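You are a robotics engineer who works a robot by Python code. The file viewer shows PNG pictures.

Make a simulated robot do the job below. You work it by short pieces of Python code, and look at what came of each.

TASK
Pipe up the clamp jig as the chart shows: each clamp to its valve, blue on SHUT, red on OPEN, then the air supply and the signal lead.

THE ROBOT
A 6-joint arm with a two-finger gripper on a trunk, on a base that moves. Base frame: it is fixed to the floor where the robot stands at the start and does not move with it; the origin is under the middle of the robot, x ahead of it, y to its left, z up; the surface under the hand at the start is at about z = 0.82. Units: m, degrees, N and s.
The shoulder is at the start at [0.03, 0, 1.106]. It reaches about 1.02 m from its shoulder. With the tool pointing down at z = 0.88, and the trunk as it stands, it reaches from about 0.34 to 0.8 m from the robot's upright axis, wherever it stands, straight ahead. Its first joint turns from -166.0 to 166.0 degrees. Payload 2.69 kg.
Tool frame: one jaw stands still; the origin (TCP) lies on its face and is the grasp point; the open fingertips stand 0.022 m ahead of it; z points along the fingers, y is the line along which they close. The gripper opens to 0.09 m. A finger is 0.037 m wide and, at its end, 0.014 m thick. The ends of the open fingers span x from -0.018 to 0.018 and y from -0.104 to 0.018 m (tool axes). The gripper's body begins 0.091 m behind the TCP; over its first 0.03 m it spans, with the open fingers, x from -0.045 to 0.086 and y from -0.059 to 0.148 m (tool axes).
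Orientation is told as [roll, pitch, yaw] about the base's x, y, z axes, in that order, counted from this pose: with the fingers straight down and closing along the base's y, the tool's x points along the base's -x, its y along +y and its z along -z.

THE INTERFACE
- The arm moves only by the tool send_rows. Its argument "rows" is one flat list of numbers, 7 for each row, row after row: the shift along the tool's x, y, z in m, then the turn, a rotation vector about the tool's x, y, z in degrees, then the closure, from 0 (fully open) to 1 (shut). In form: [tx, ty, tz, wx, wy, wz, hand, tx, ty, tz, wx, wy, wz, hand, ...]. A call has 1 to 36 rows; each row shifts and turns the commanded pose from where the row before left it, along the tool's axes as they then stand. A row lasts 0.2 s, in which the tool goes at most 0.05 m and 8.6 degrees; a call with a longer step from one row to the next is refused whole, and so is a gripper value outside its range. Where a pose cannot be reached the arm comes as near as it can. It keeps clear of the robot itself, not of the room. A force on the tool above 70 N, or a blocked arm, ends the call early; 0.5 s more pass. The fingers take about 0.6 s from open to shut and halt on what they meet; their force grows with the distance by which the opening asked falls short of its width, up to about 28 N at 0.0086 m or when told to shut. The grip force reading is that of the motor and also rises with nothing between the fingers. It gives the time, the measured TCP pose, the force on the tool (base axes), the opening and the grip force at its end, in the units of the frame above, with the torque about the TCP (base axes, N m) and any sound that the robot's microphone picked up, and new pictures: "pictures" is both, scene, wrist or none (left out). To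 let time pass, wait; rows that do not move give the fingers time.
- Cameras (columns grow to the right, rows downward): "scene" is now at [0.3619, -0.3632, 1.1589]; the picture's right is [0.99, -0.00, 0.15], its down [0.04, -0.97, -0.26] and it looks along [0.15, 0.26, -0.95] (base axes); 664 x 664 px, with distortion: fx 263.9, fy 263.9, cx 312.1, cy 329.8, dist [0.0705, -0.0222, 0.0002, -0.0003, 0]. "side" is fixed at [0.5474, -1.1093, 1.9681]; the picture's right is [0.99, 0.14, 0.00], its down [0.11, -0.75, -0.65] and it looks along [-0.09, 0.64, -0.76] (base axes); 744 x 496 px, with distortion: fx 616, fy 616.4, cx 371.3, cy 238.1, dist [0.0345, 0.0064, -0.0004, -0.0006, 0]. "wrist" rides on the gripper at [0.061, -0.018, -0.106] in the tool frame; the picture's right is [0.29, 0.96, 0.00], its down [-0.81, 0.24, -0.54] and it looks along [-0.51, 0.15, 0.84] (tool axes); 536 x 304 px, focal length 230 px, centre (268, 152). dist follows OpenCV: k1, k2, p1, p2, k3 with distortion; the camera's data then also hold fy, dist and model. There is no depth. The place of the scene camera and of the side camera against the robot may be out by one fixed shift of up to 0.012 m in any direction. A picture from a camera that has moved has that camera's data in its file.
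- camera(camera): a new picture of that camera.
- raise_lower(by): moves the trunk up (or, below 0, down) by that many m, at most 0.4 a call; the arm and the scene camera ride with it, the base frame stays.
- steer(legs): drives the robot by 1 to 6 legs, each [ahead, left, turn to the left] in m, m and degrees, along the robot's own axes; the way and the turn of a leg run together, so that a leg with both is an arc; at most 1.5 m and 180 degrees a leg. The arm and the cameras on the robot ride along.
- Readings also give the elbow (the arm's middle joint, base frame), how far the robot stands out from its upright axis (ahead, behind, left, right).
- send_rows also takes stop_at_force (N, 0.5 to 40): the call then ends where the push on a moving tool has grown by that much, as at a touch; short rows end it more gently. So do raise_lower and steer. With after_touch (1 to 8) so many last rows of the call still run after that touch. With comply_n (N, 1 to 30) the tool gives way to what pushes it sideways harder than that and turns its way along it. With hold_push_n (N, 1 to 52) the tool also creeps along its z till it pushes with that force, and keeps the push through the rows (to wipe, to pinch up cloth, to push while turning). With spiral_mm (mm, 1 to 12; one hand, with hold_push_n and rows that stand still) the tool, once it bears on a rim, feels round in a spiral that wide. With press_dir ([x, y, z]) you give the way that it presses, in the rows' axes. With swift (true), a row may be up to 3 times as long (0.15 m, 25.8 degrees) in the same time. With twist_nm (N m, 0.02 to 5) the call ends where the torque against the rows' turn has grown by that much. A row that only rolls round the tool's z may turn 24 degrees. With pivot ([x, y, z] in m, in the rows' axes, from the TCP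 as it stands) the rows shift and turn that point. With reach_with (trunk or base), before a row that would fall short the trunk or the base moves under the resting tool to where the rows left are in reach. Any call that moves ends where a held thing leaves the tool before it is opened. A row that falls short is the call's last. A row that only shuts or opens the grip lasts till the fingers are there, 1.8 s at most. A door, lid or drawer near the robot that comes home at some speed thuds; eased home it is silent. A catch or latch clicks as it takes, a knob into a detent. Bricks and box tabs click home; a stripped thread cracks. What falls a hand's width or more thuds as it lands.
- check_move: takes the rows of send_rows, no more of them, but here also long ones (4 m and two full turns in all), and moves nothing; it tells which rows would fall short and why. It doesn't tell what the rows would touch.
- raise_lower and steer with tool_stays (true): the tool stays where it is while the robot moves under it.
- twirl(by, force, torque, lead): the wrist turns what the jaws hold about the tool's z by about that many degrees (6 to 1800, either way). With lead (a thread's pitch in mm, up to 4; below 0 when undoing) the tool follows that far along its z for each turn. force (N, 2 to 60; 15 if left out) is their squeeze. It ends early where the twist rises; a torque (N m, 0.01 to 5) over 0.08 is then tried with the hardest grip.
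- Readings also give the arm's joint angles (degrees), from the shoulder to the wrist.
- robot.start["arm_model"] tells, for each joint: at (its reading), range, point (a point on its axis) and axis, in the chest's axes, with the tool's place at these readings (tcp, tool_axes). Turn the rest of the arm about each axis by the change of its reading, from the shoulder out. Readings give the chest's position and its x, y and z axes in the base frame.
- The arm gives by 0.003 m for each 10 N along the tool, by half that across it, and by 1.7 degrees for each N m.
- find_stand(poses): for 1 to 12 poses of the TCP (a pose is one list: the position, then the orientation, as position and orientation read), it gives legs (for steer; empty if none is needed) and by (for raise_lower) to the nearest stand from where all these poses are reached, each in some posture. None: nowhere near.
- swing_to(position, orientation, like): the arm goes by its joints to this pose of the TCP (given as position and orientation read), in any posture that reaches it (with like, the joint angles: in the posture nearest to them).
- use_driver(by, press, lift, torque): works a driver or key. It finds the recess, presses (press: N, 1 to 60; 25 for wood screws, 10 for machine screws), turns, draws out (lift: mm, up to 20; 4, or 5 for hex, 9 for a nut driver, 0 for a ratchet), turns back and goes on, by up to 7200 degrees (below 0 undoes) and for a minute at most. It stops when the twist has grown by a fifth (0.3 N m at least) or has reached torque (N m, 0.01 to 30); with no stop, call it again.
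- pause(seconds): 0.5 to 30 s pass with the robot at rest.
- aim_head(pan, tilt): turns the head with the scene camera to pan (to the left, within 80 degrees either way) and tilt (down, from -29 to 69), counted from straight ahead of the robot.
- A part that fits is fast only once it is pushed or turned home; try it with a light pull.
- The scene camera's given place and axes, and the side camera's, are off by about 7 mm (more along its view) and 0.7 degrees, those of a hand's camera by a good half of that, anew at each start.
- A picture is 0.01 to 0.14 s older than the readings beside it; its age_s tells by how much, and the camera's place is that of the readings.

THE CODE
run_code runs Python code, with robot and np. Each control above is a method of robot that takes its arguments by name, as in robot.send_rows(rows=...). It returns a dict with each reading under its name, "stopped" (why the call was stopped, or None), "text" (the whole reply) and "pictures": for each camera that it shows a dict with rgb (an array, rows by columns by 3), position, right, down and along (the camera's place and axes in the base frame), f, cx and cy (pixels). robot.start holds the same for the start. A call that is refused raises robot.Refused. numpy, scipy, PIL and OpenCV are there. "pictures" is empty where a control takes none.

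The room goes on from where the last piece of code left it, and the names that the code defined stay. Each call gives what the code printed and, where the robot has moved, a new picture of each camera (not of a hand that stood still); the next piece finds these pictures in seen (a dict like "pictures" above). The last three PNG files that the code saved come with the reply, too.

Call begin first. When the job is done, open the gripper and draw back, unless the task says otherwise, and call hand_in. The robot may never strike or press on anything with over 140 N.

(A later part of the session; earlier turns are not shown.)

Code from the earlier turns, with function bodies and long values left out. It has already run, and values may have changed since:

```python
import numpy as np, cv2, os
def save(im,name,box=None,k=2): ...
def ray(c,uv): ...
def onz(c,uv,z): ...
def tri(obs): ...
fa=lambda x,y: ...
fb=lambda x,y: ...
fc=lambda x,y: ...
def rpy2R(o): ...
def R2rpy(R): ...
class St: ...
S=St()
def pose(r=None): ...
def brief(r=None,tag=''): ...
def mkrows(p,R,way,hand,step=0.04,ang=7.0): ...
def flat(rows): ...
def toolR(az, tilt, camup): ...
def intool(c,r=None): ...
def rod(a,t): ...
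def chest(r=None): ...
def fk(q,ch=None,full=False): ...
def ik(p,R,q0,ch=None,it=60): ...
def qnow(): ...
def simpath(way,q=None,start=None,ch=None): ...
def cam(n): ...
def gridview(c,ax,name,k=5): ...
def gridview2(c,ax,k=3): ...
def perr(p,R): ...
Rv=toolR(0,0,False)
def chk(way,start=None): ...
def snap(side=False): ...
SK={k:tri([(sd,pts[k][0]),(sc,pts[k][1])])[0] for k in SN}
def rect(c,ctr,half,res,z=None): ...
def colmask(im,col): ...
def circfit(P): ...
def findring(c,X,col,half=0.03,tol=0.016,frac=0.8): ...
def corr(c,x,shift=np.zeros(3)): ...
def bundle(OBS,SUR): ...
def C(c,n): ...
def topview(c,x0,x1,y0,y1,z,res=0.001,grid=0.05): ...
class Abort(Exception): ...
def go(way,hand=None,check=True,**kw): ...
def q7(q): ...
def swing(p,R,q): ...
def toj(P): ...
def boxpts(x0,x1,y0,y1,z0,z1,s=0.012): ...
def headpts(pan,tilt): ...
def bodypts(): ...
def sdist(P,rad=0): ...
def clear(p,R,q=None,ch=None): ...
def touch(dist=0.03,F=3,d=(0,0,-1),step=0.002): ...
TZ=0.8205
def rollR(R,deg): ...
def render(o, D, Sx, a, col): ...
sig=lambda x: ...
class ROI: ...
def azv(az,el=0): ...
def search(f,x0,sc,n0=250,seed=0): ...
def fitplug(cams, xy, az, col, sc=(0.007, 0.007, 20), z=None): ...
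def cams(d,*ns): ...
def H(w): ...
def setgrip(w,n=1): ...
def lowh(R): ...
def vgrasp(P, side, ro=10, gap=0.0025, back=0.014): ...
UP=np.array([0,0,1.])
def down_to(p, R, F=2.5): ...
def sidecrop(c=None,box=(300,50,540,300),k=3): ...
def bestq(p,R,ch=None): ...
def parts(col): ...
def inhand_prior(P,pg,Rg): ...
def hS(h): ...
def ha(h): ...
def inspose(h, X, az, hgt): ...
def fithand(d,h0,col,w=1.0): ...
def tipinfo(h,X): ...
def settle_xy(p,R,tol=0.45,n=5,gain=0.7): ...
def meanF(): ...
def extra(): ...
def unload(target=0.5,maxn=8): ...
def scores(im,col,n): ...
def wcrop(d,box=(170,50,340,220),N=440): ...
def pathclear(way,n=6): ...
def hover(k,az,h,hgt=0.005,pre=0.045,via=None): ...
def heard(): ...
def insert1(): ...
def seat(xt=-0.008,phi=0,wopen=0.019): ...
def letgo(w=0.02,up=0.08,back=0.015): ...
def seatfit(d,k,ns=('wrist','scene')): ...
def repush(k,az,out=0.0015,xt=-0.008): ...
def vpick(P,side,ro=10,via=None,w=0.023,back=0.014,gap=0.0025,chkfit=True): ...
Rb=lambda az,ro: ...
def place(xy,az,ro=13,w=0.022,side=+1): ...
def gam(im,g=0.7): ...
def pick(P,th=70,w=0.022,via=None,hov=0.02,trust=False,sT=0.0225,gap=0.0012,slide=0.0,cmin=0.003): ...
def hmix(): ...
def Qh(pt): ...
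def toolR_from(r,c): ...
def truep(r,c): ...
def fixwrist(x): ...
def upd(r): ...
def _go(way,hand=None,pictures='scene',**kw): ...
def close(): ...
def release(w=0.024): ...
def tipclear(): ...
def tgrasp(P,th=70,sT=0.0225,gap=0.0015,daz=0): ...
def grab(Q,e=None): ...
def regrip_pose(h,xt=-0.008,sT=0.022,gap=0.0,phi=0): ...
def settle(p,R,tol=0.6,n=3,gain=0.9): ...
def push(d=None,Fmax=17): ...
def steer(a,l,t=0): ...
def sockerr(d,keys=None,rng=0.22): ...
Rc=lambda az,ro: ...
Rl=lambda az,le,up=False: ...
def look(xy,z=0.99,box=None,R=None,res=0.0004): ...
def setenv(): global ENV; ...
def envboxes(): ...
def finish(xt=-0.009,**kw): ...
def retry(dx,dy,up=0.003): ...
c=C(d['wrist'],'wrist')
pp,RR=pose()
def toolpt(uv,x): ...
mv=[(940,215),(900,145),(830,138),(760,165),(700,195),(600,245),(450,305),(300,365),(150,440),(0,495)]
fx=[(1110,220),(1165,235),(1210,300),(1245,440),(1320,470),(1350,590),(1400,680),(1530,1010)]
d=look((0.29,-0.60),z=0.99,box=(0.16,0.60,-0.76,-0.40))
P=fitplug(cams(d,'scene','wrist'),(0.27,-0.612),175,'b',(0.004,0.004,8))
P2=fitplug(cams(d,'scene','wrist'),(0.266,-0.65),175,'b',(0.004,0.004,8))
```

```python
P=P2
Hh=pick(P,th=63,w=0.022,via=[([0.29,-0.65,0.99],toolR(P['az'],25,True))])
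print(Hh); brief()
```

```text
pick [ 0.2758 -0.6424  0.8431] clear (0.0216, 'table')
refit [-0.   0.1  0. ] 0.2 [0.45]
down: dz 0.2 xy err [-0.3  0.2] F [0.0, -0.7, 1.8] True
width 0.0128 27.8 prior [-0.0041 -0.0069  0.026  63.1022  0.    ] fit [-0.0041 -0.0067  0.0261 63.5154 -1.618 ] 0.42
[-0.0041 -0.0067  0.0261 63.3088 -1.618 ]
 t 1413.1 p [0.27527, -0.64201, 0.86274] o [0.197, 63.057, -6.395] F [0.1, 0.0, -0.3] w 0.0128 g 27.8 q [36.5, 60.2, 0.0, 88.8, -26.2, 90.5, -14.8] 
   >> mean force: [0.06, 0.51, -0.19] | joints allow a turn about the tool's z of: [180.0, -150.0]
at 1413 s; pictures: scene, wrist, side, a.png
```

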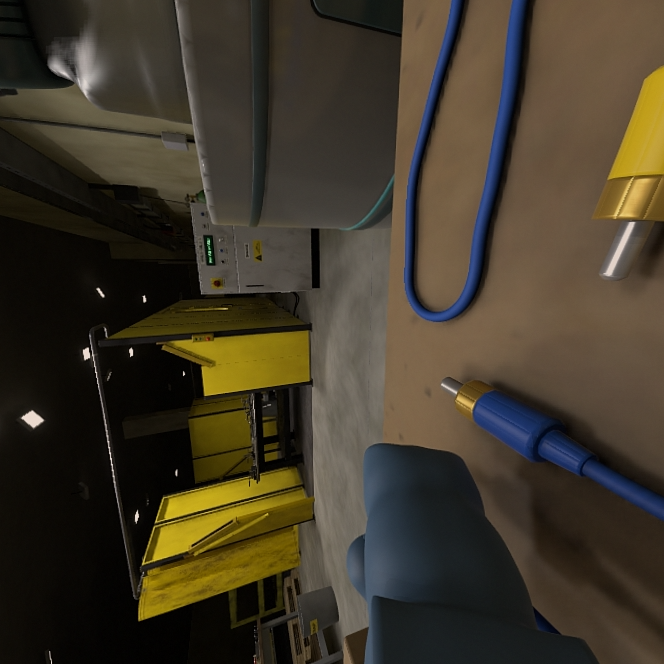

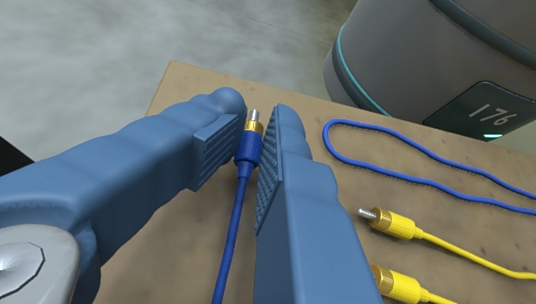

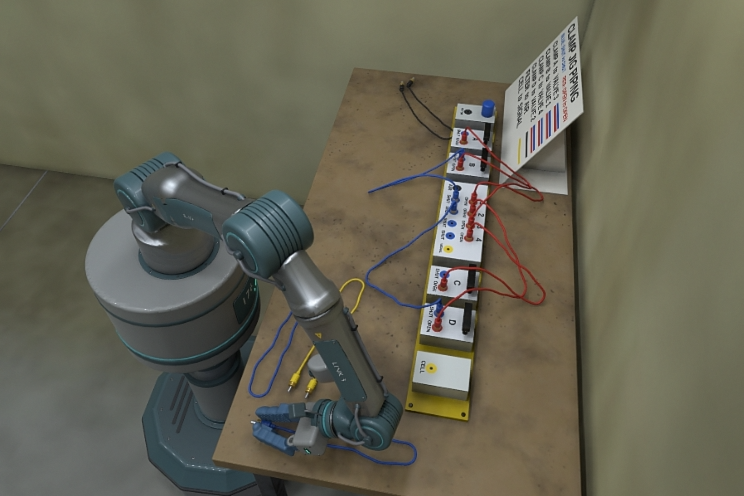

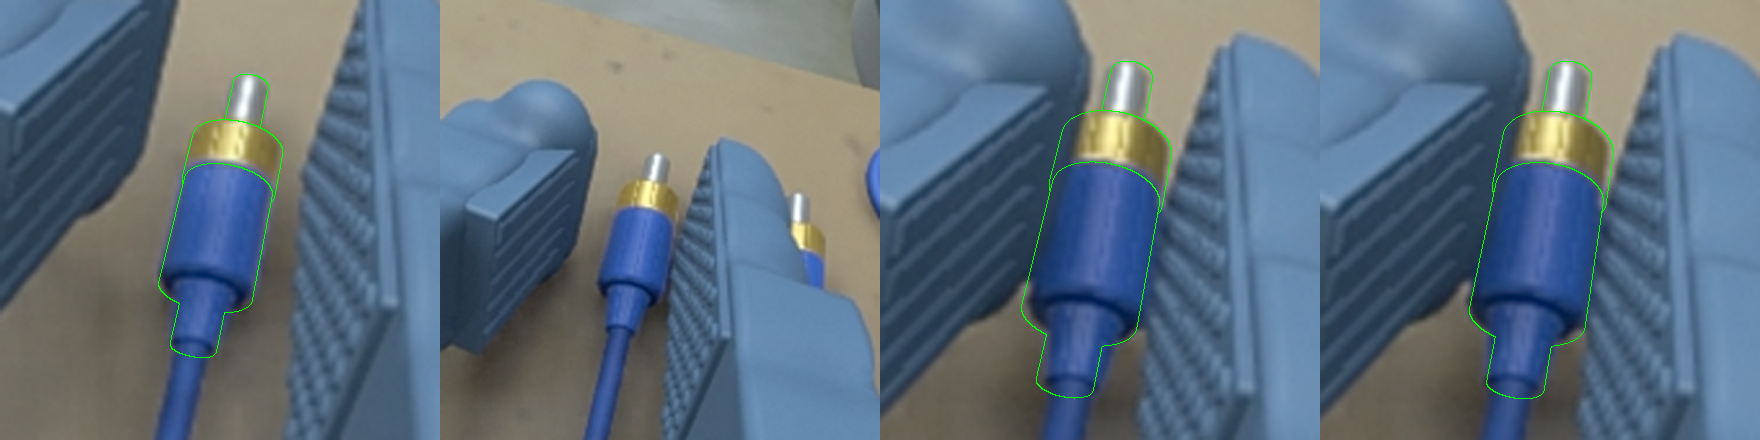

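```python
Rp=S.cmd[1]
way=[(S.cmd[0]+np.array([0.04,0,0.07]),Rp),([0.43,-0.645,1.03],toolR(P['az'],25,True)),([0.50,-0.64,1.15],toolR(-5,0,False)),([0.50,-0.63,1.28],toolR(0,12,False)),([0.46,-0.62,1.44],toolR(0,25,False))]
print(simpath(way),pathclear(way))
go(way,step=0.009,ang=3.5); print(meanF()); brief()
```

```text
{'margin': np.float64(15.0), 'err': np.float64(0.0), 'jump': np.float64(2.3), 'qs': [array([ 34.,  56.,  83., -25., 100., -18.]), array([ 33.,  39.,  81., -11.,  83., -23.]), array([ 34.,  28.,  77.,   0.,  75., -28.]), array([ 36.,  20.,  70.,   7.,  80., -36.]), array([ 41.,  14.,  57.,  16.,  90., -38.])]} (0.0258, 'table')
[-0.3 -0.5 -0.5]
 t 1430.4 p [0.459, -0.62082, 1.44121] o [0.17, -24.992, -0.092] F [-0.3, -0.5, -0.5] w 0.0128 g 27.9 q [41.3, 13.4, 0.0, 56.3, 16.2, 90.9, -38.0] 
   >> joints allow a turn about the tool's z of: [210.0, -130.0]
at 1430 s; pictures: scene, wrist, side
```

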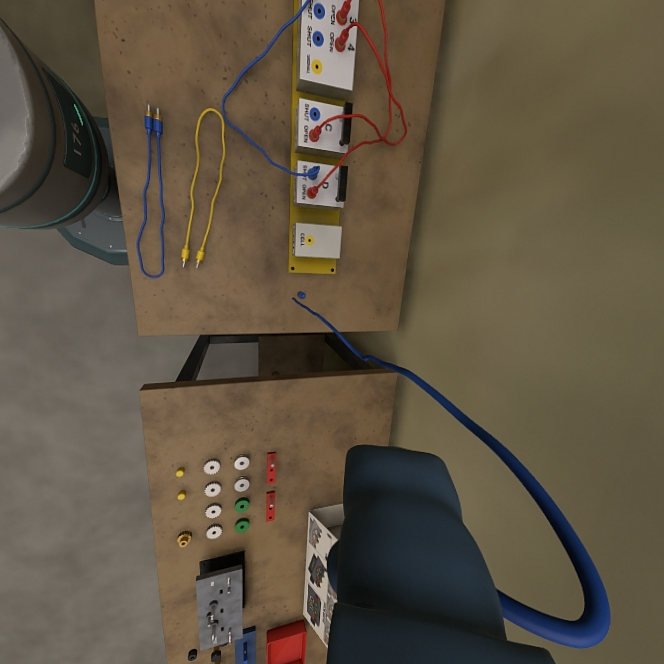

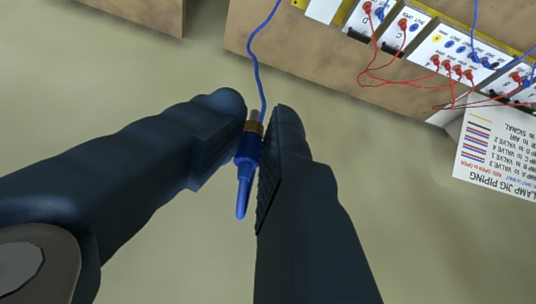

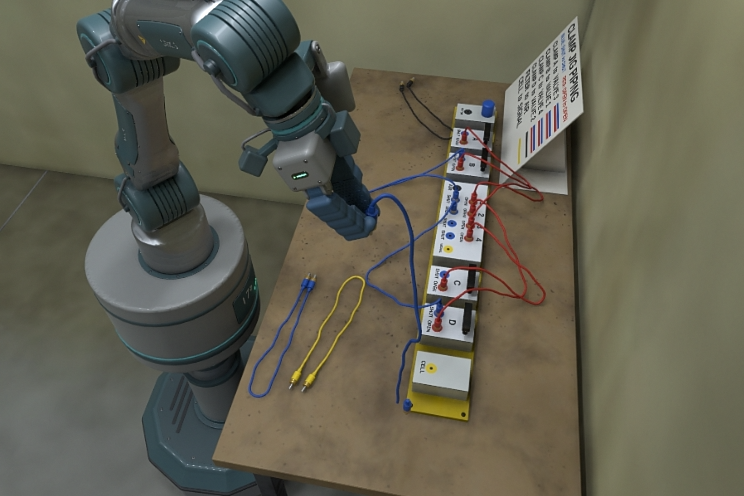

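```python
save(seen['side']['rgb'],'a.png',(360,350,460,430),8)
upd(robot.pause(seconds=4)); d=snap(True)
save(d['side']['rgb'],'b.png',(340,330,470,440),7); save(d['scene']['rgb'],'c.png',(230,240,370,360),6)
```

```text
at 1439 s; pictures: scene, wrist, side, a.png, b.png, c.png
```

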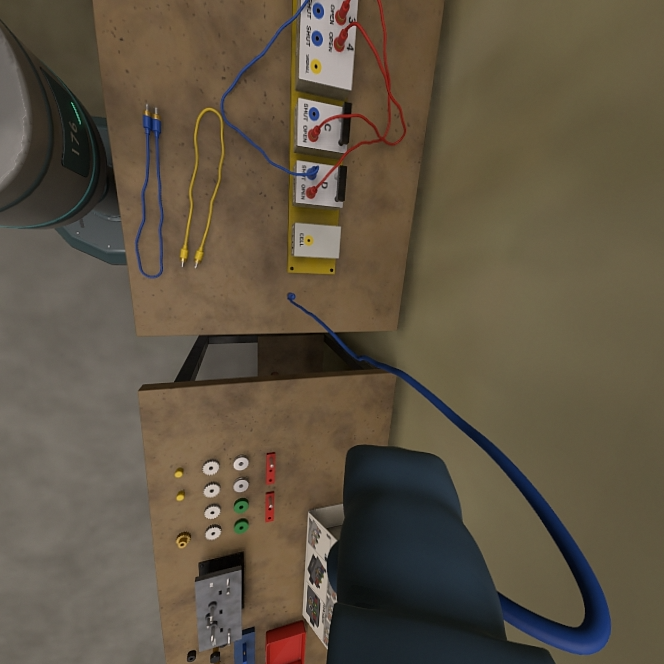

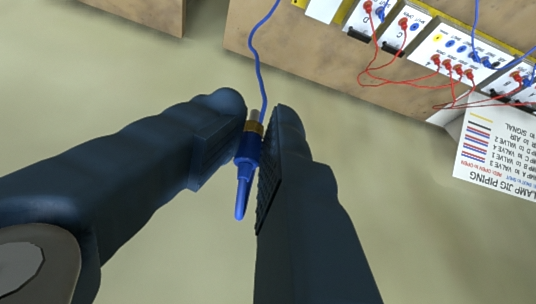

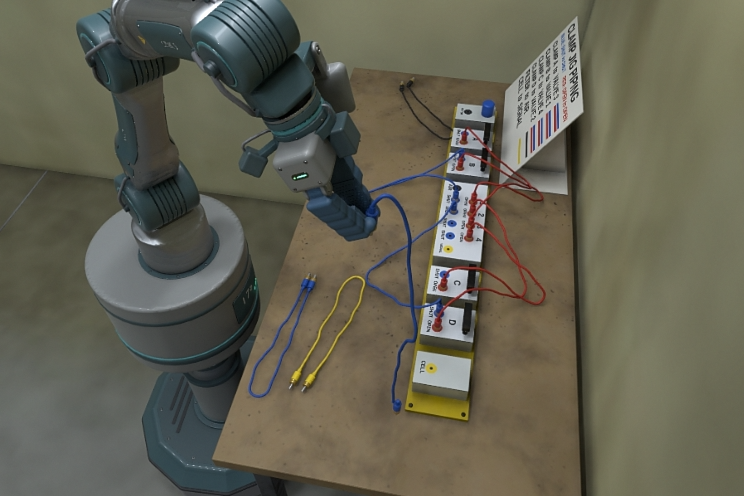

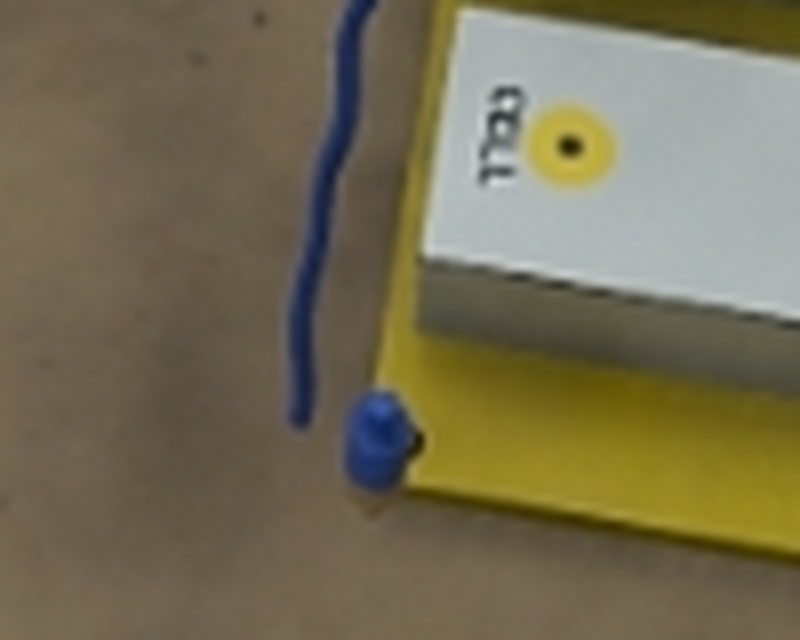

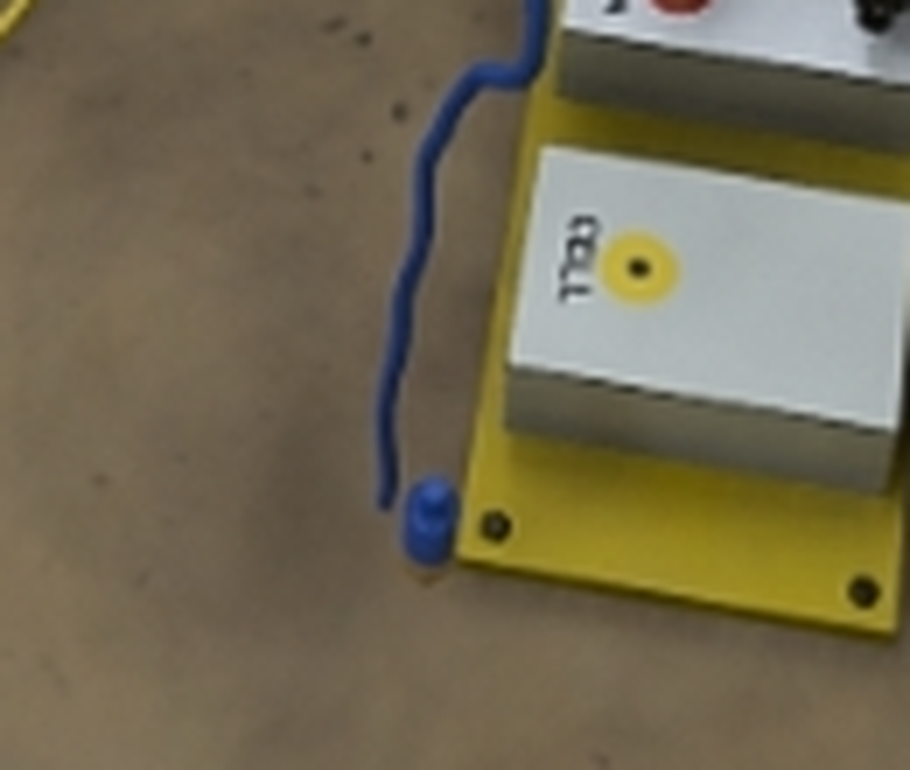

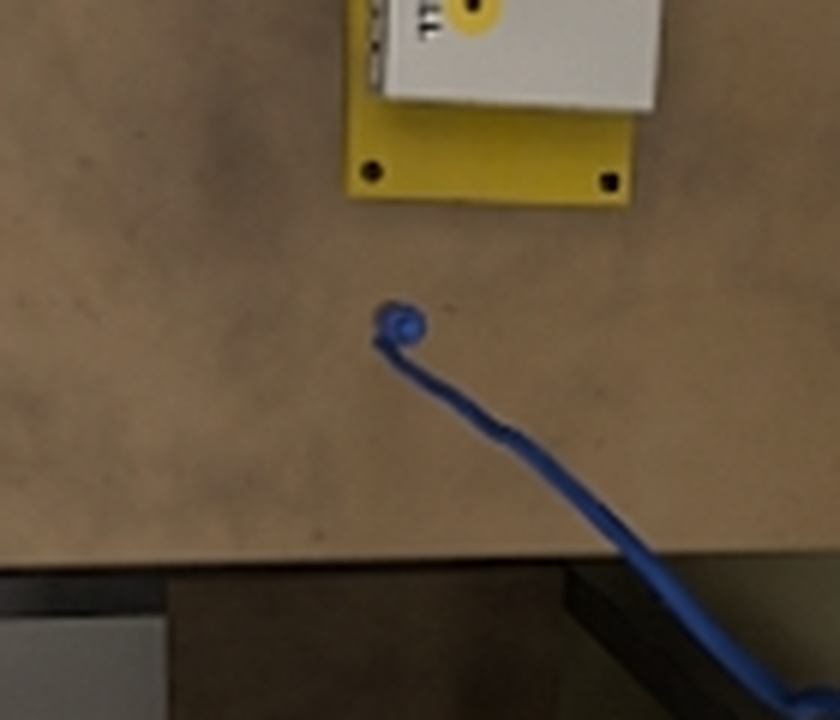

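```python
way=[([0.35,-0.50,1.47],toolR(0,28,False)),([0.33,-0.33,1.47],toolR(30,28,False))]
print(simpath(way)); go(way,step=0.008,ang=3)
steer(0.005,0.32)
way=[([0.36,0.16,1.45],toolR(55,25,False))]
print(simpath(way)); go(way,step=0.008,ang=3); upd(robot.pause(seconds=5)); brief()
```

```text
{'margin': np.float64(22.8), 'err': np.float64(0.0), 'jump': np.float64(3.4), 'qs': [array([ 39., -10.,  80.,  17.,  88., -36.]), array([ 19., -18.,  86.,  21.,  92., -44.])]}
[-0.0285, 0.0144, 0.4] None 
{'margin': np.float64(23.0), 'err': np.float64(0.0), 'jump': np.float64(3.7), 'qs': [array([-11., -11.,  83.,  17.,  89., -41.])]}
 t 1464.4 p [0.3592, 0.1609, 1.4495] o [0.1, -25.0, 55.0] F [-0.1, -0.1, -0.8] w 0.0128 g 27.6 q [-11.4, -11.3, 0.0, 83.0, 16.8, 89.6, -40.5] 
   >> mean force: [-0.01, -0.08, -0.53]
at 1464 s; pictures: scene, wrist, side
```

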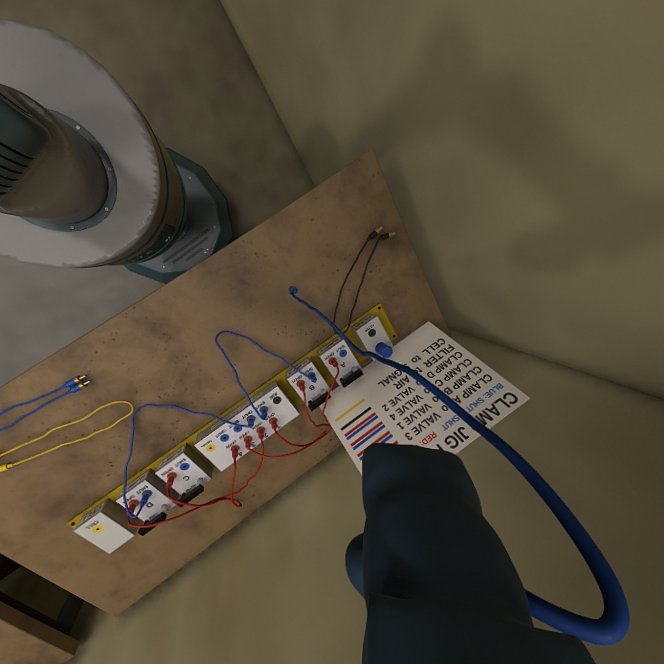

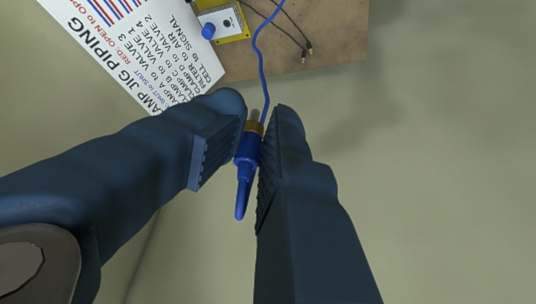

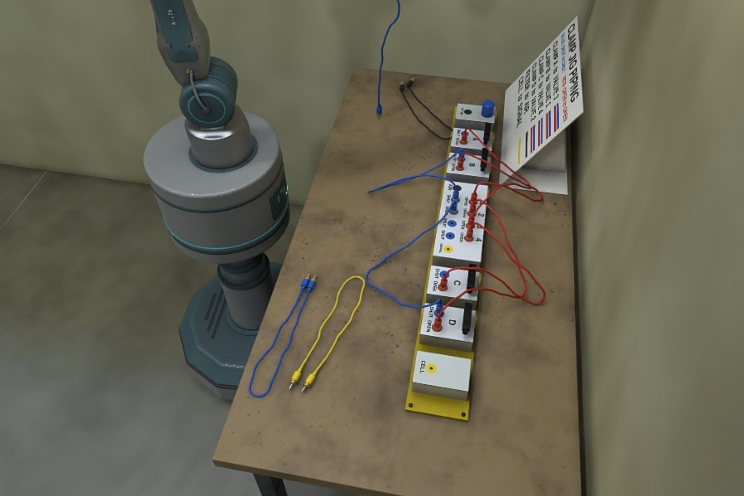

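```python
X,e=tri([(C(seen['scene'],'scene'),(293,290)),(C(seen['side'],'side'),(379,109))]); print(X,e)
p=S.cmd[0].copy(); Ra=S.cmd[1]; dz=X[2]-0.027-TZ
sh=np.array([0.395,0.21,0])-np.r_[X[:2],0]
a=p+sh-dz*UP
way=[(p+sh-(dz-0.02)*UP,Ra),(a+np.array([0,-0.005,0.002]),Ra),(a+np.array([0.0,-0.06,-0.035]),Ra),(a+np.array([0.0,-0.15,-0.10]),Ra),(a+np.array([0.02,-0.24,-0.2]),Ra)]
print(way[-1][0],simpath(way))
go(way,step=0.006,ang=3); brief()
```

```text
[0.379  0.2153 0.9418] [0.0006, 0.0006]
[ 0.396  -0.0853  1.1557] {'margin': np.float64(28.2), 'err': np.float64(0.0), 'jump': np.float64(3.8), 'qs': [array([ -9., -12.,  96.,  18.,  79., -46.]), array([ -8., -13.,  99.,  19.,  76., -48.]), array([  2., -14., 106.,  22.,  75., -60.]), array([ 18., -12., 114.,  25.,  71., -79.]), array([ 30.,  -1., 119.,  28.,  62., -98.])]}
 t 1483.1 p [0.3946, -0.08582, 1.15619] o [0.101, -24.971, 54.954] F [0.6, 0.3, 0.5] w 0.0128 g 27.6 q [29.4, -1.5, 0.0, 119.3, 28.2, 62.5, -97.3] 
   >> joints allow a turn about the tool's z of: [270.0, -70.0]
at 1483 s; pictures: scene, wrist, side
```

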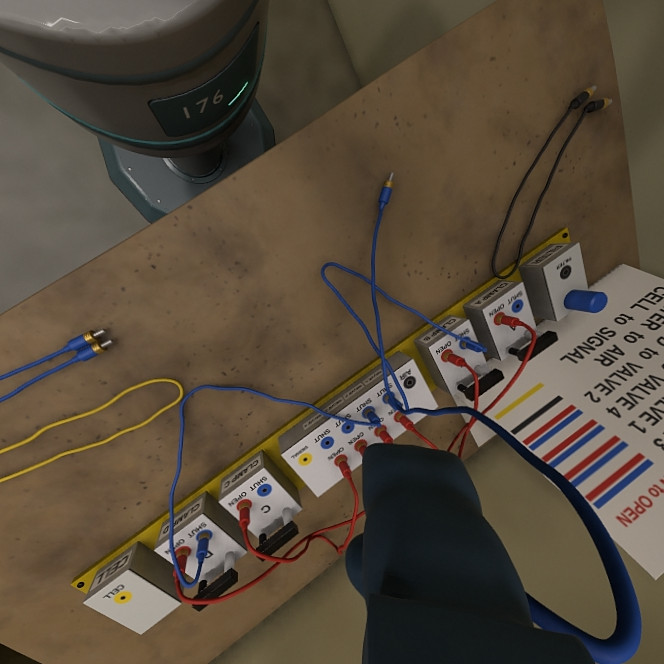

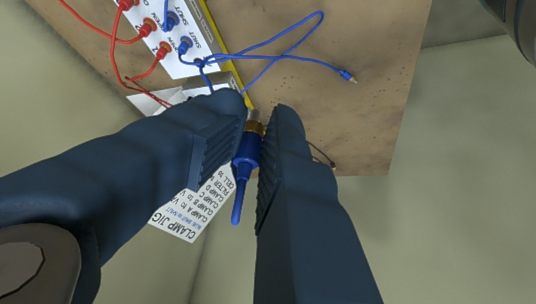

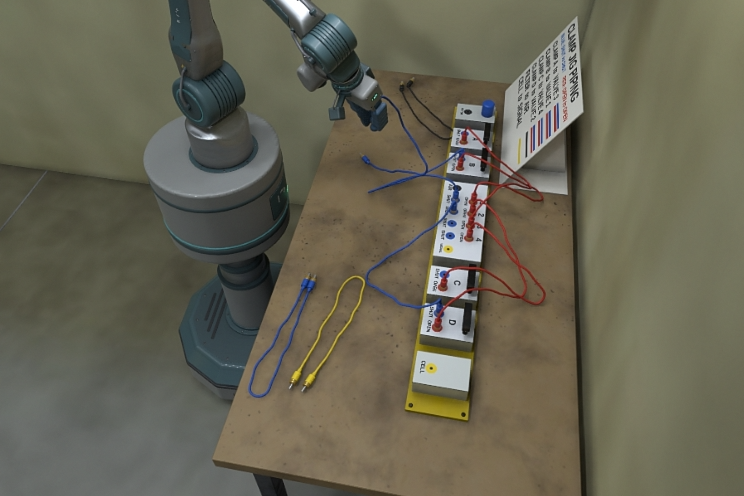

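```python
way=[([0.44,-0.17,1.06],toolR(55,26,False)),([0.51,-0.16,1.0],toolR(55,27,False))]
pi,Ri=inspose(Hh,SK['s3'],55,0.005)
print(simpath(way+[(pi+0.04*UP,Ri),(pi,Ri)]),pathclear(way))
go(way,step=0.007,ang=3); d=snap(True)
h2,q,im=fithand(d,Hh,'b'); print(Hh,h2,q); save(im,'b.png',None,1)
Hh=0.4*np.array(Hh)+0.6*np.array(h2)
hover('s3',55,Hh,pre=0.04)
```

```text
{'margin': np.float64(28.4), 'err': np.float64(0.0), 'jump': np.float64(3.0), 'qs': [array([  36.,   17.,  113.,   32.,   55., -111.]), array([  31.,   28.,  107.,   37.,   50., -111.]), array([  24.,   38.,   98.,   38.,   47., -105.]), array([  24.,   41.,   99.,   40.,   43., -109.])]} (0.0927, 'jig')
[-0.0041 -0.0067  0.0261 63.3088 -1.618 ] [-0.0043 -0.0064  0.0265 62.8509 -1.3377] 0.56
clear (0.0178, 'plugs2') (0.067, 'plugo4')
{'wrist': [('s3', array([-0.1,  0.2]))], 'scene': [('AIR', array([0.2, 0.1])), ('s4', array([ 0.3, -0.2])), ('SIG', array([ 0.3, -0.4]))]}
tip [ 0.4 -0.1  4.8] [-0.28  0.02  0.18] [23.8, 40.4, 0.0, 100.1, 41.3, 42.7, -109.8]
at 1499 s; pictures: scene, wrist, side, b.png, a.png
```

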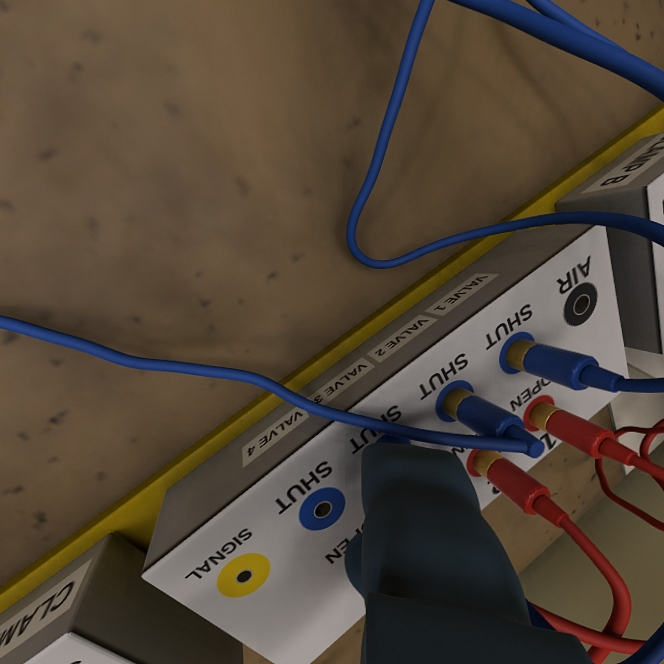

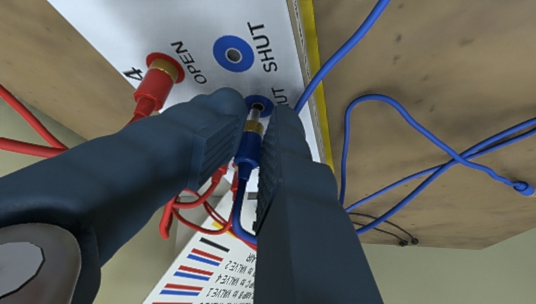

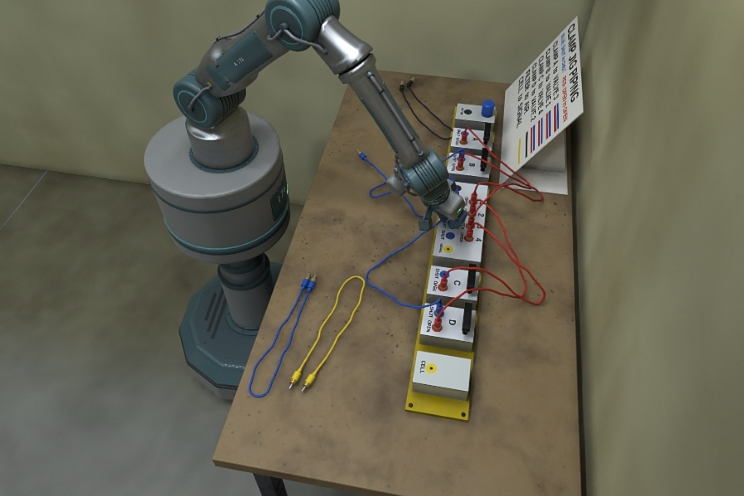

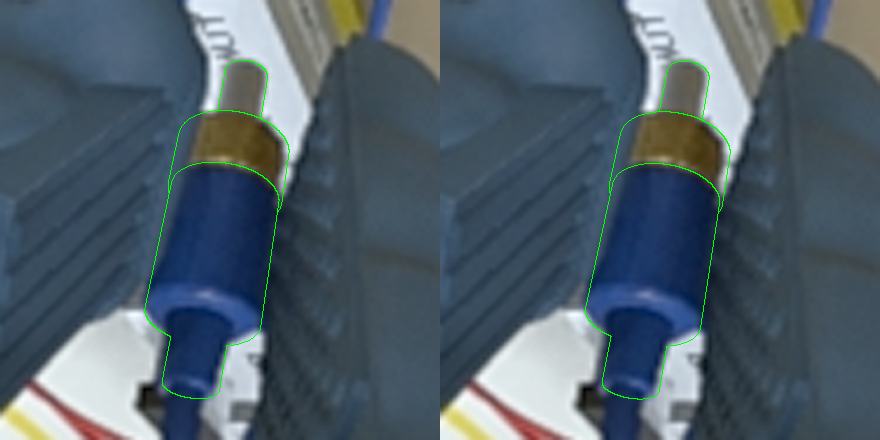

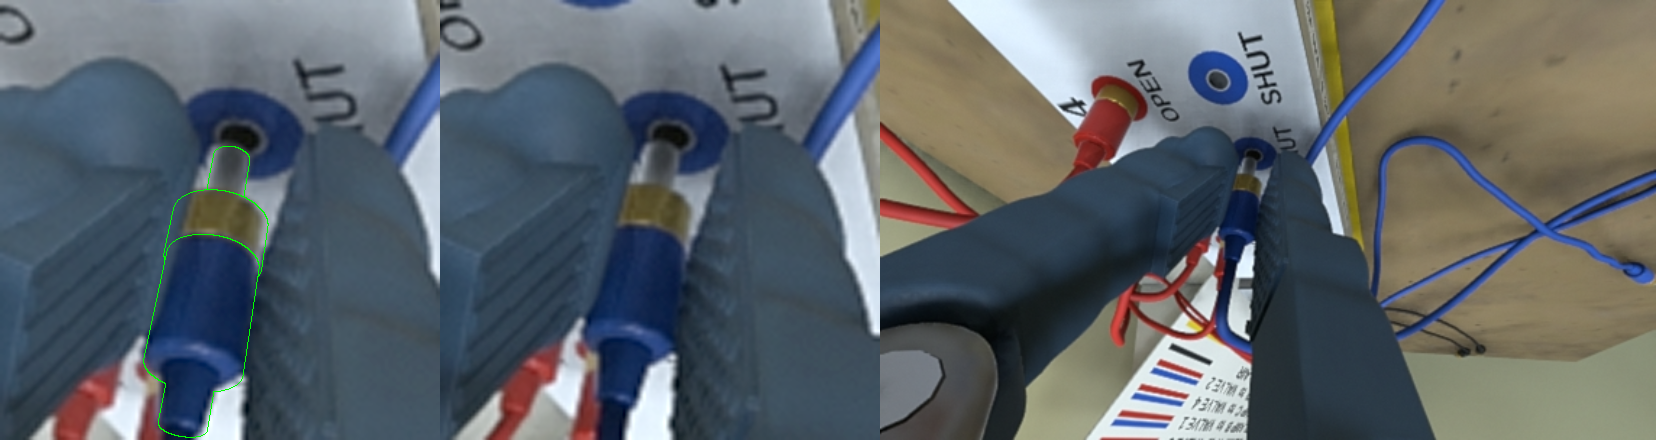

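```python
d=retry(0.0,0.1,up=-0.002)
print(finish()); brief()
```

```text
retry at [ 0.2 -0.2  2.1] [ 0.1 -0.2 -0.1]
in [-0.1  1.  -6.7] [-1.91  2.03  7.33] tipclear 1.5 0.6/-0.2 -0.9/-0.3 -2.0/1.4 -2.6/2.4 -3.6/4.0 -5.2/3.3 -6.1/5.2 -6.7/7.3
regrip [-0.4  0.3 -7.1] [-0.55  0.29 -0.25] 0.0139 28.0
['heard: snap'] [ -0.4   0.3 -12.2]
push [ -0.3   0.3 -13. ] [-1.25  1.23 17.4 ] tipclear 4.4 -6.9/2.0 -7.3/5.9 -7.9/8.1 -8.5/10.1 -10.7/10.6 -12.2/9.6 -13.0/13.4 -13.0/17.4
eased [1.47 1.57 3.82] [ -0.4   0.2 -13.1] []
['Bo', 'o1', 's1', 'Bs', 'o2', 'Do', 'Ao', 'o3', 'o4', 'Co', 'Ds', 's2', 's3'] [0.4, 0.2, -0.6] []
True
 t 1530.0 p [0.57337, -0.1226, 0.9751] o [0.209, 0.08, 55.248] F [0.4, 0.2, -0.6] w 0.0199 g 0.0 q [14.1, 34.9, 0.0, 93.3, 0.0, 51.8, -68.9] 
   >> joints allow a turn about the tool's z of: [240.0, -100.0]
at 1530 s; pictures: scene, wrist, side, a.png
```

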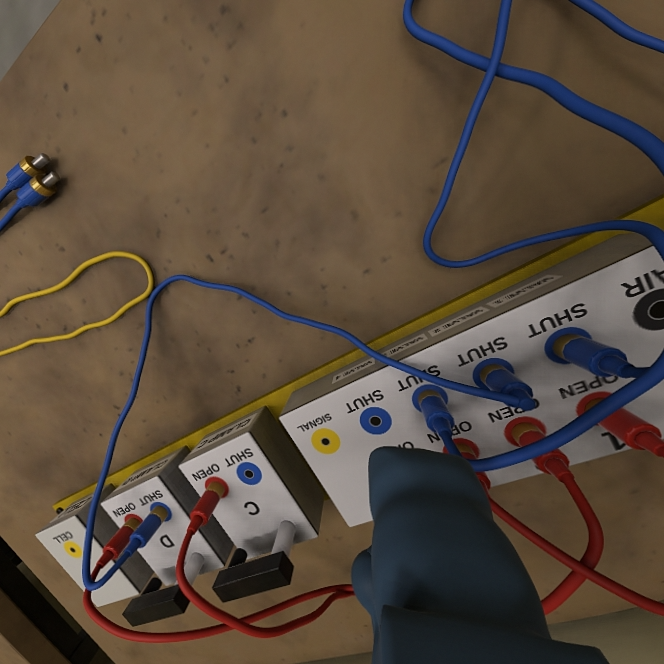

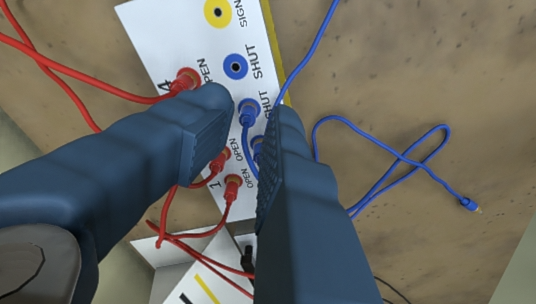

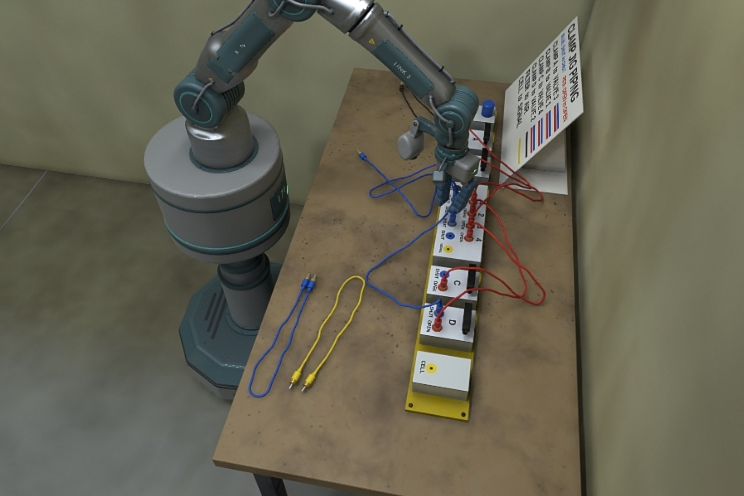

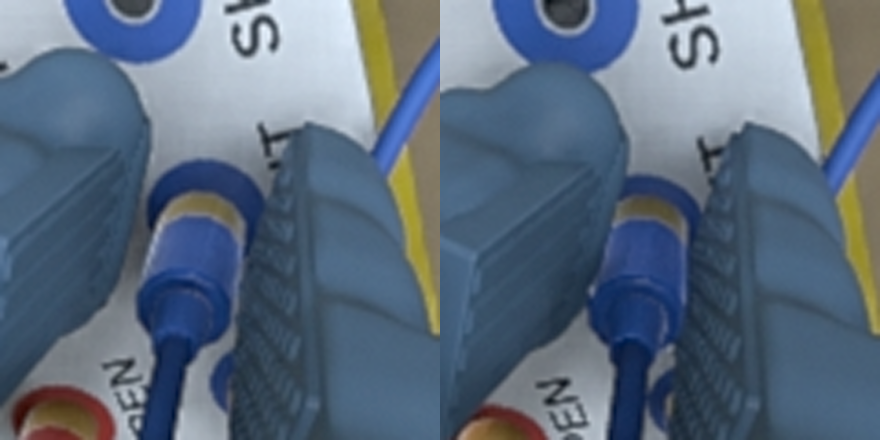

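```python
go([(np.r_[S.cmd[0][:2],1.06],S.cmd[1])])
d=look((0.38,0.12),z=1.05,box=(0.22,0.66,-0.14,0.30),res=0.00045); brief()
save(d['side']['rgb'],'a.png',(340,120,520,260),6)
```

```text
t 1534.1 p [0.40898, 0.03214, 1.04991] o [-0.117, 0.026, 0.185] F [0.5, 0.1, 0.4] w 0.0199 g 0.1 q [-1.9, 7.6, 0.0, 123.0, -0.1, 49.3, 2.2] 
   >> mean force: [0.01, -0.04, 0.33] | joints allow a turn about the tool's z of: [170.0, -170.0]
at 1534 s; pictures: scene, wrist, side, c.png, a.png
```

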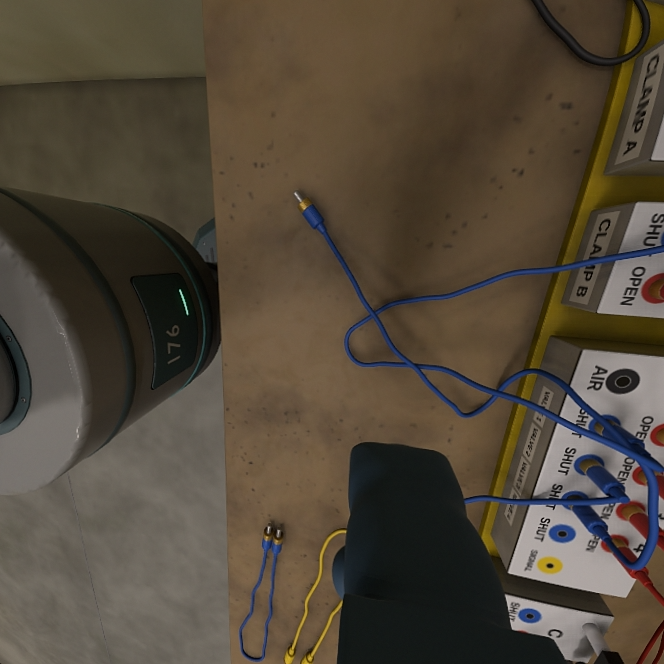

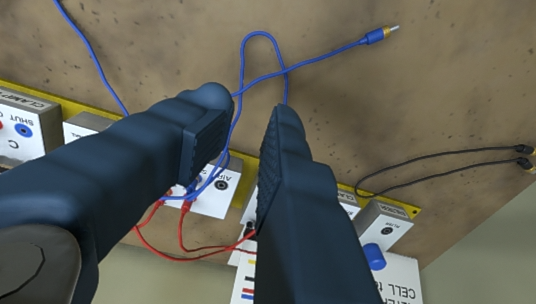

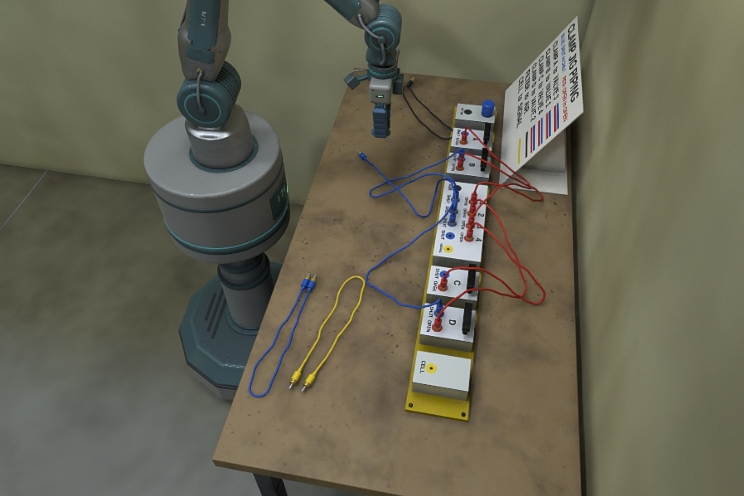

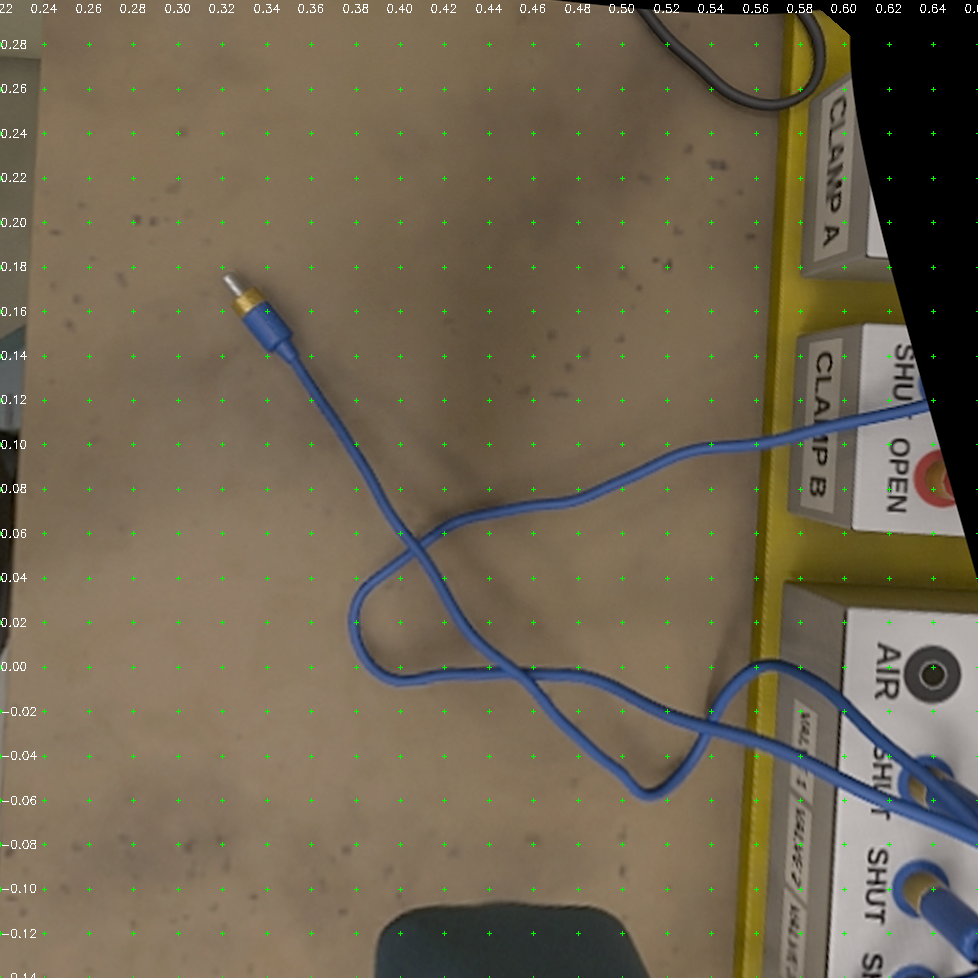

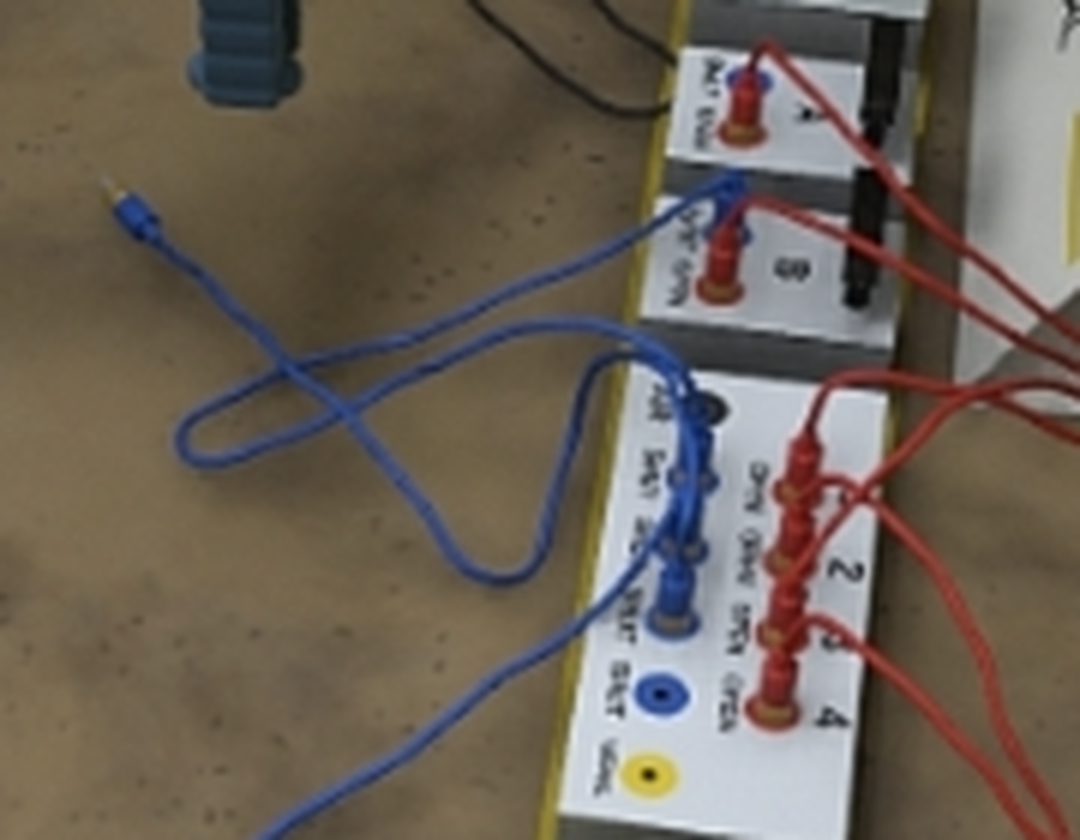

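```python
d=look((0.34,0.16),z=1.0)
P=fitplug(cams(d,'scene','wrist'),(0.338,0.155),127,'b',(0.004,0.004,8)); print(P['S'],P['az'],P['q']); save(P['img'],'a.png',None,1)
p,R=tgrasp(P,61); print(p,clear(p,R,bestq(p,R)),bestq(p,R))
via=[([0.35,0.14,1.01],toolR(P['az'],25,True))]
print(simpath(via+[(p+0.08*UP,R),(p,R)]))
pi,Ri=inspose(Hh,SK['As'],-60,0.005)
back=[(p+0.08*UP,R),([0.40,0.17,1.0],toolR(P['az'],25,True)),([0.47,0.2,1.02],toolR(-55,0,False)),([0.54,0.23,0.99],toolR(-60,27,False)),(pi+0.04*UP,Ri),(pi,Ri)]
print(simpath(back,q=bestq(p,R),start=(p,R)),clear(pi-0.015*UP,Ri))
```

```text
[0.3297 0.1659 0.8279] 129.0329900716172 [0.43, 0.25]
[0.3489 0.1556 0.8436] (0.0255, 'table') [  3.4033  53.8803 112.6348  43.6552  70.5411  10.4872]
{'margin': np.float64(15.9), 'err': np.float64(0.0), 'jump': np.float64(3.7), 'qs': [array([ -5.,  15., 125.,  25.,  57.,  40.]), array([  3.,  43., 116.,  42.,  76.,  16.]), array([  3.,  54., 113.,  44.,  71.,  10.])]}
{'margin': np.float64(29.7), 'err': np.float64(0.0), 'jump': np.float64(5.8), 'qs': [array([  3.,  43., 116.,  42.,  76.,  16.]), array([ -9.,  22., 117.,  26.,  58.,  43.]), array([-21.,  22., 108.,   0.,  50.,  76.]), array([-32.,  34.,  97., -33.,  55., 113.]), array([-30.,  45.,  83., -33.,  55., 111.]), array([-30.,  48.,  84., -35.,  52., 113.])]} (0.0121, 'knob')
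at 1537 s; pictures: scene, wrist, side, c.png, a.png
```

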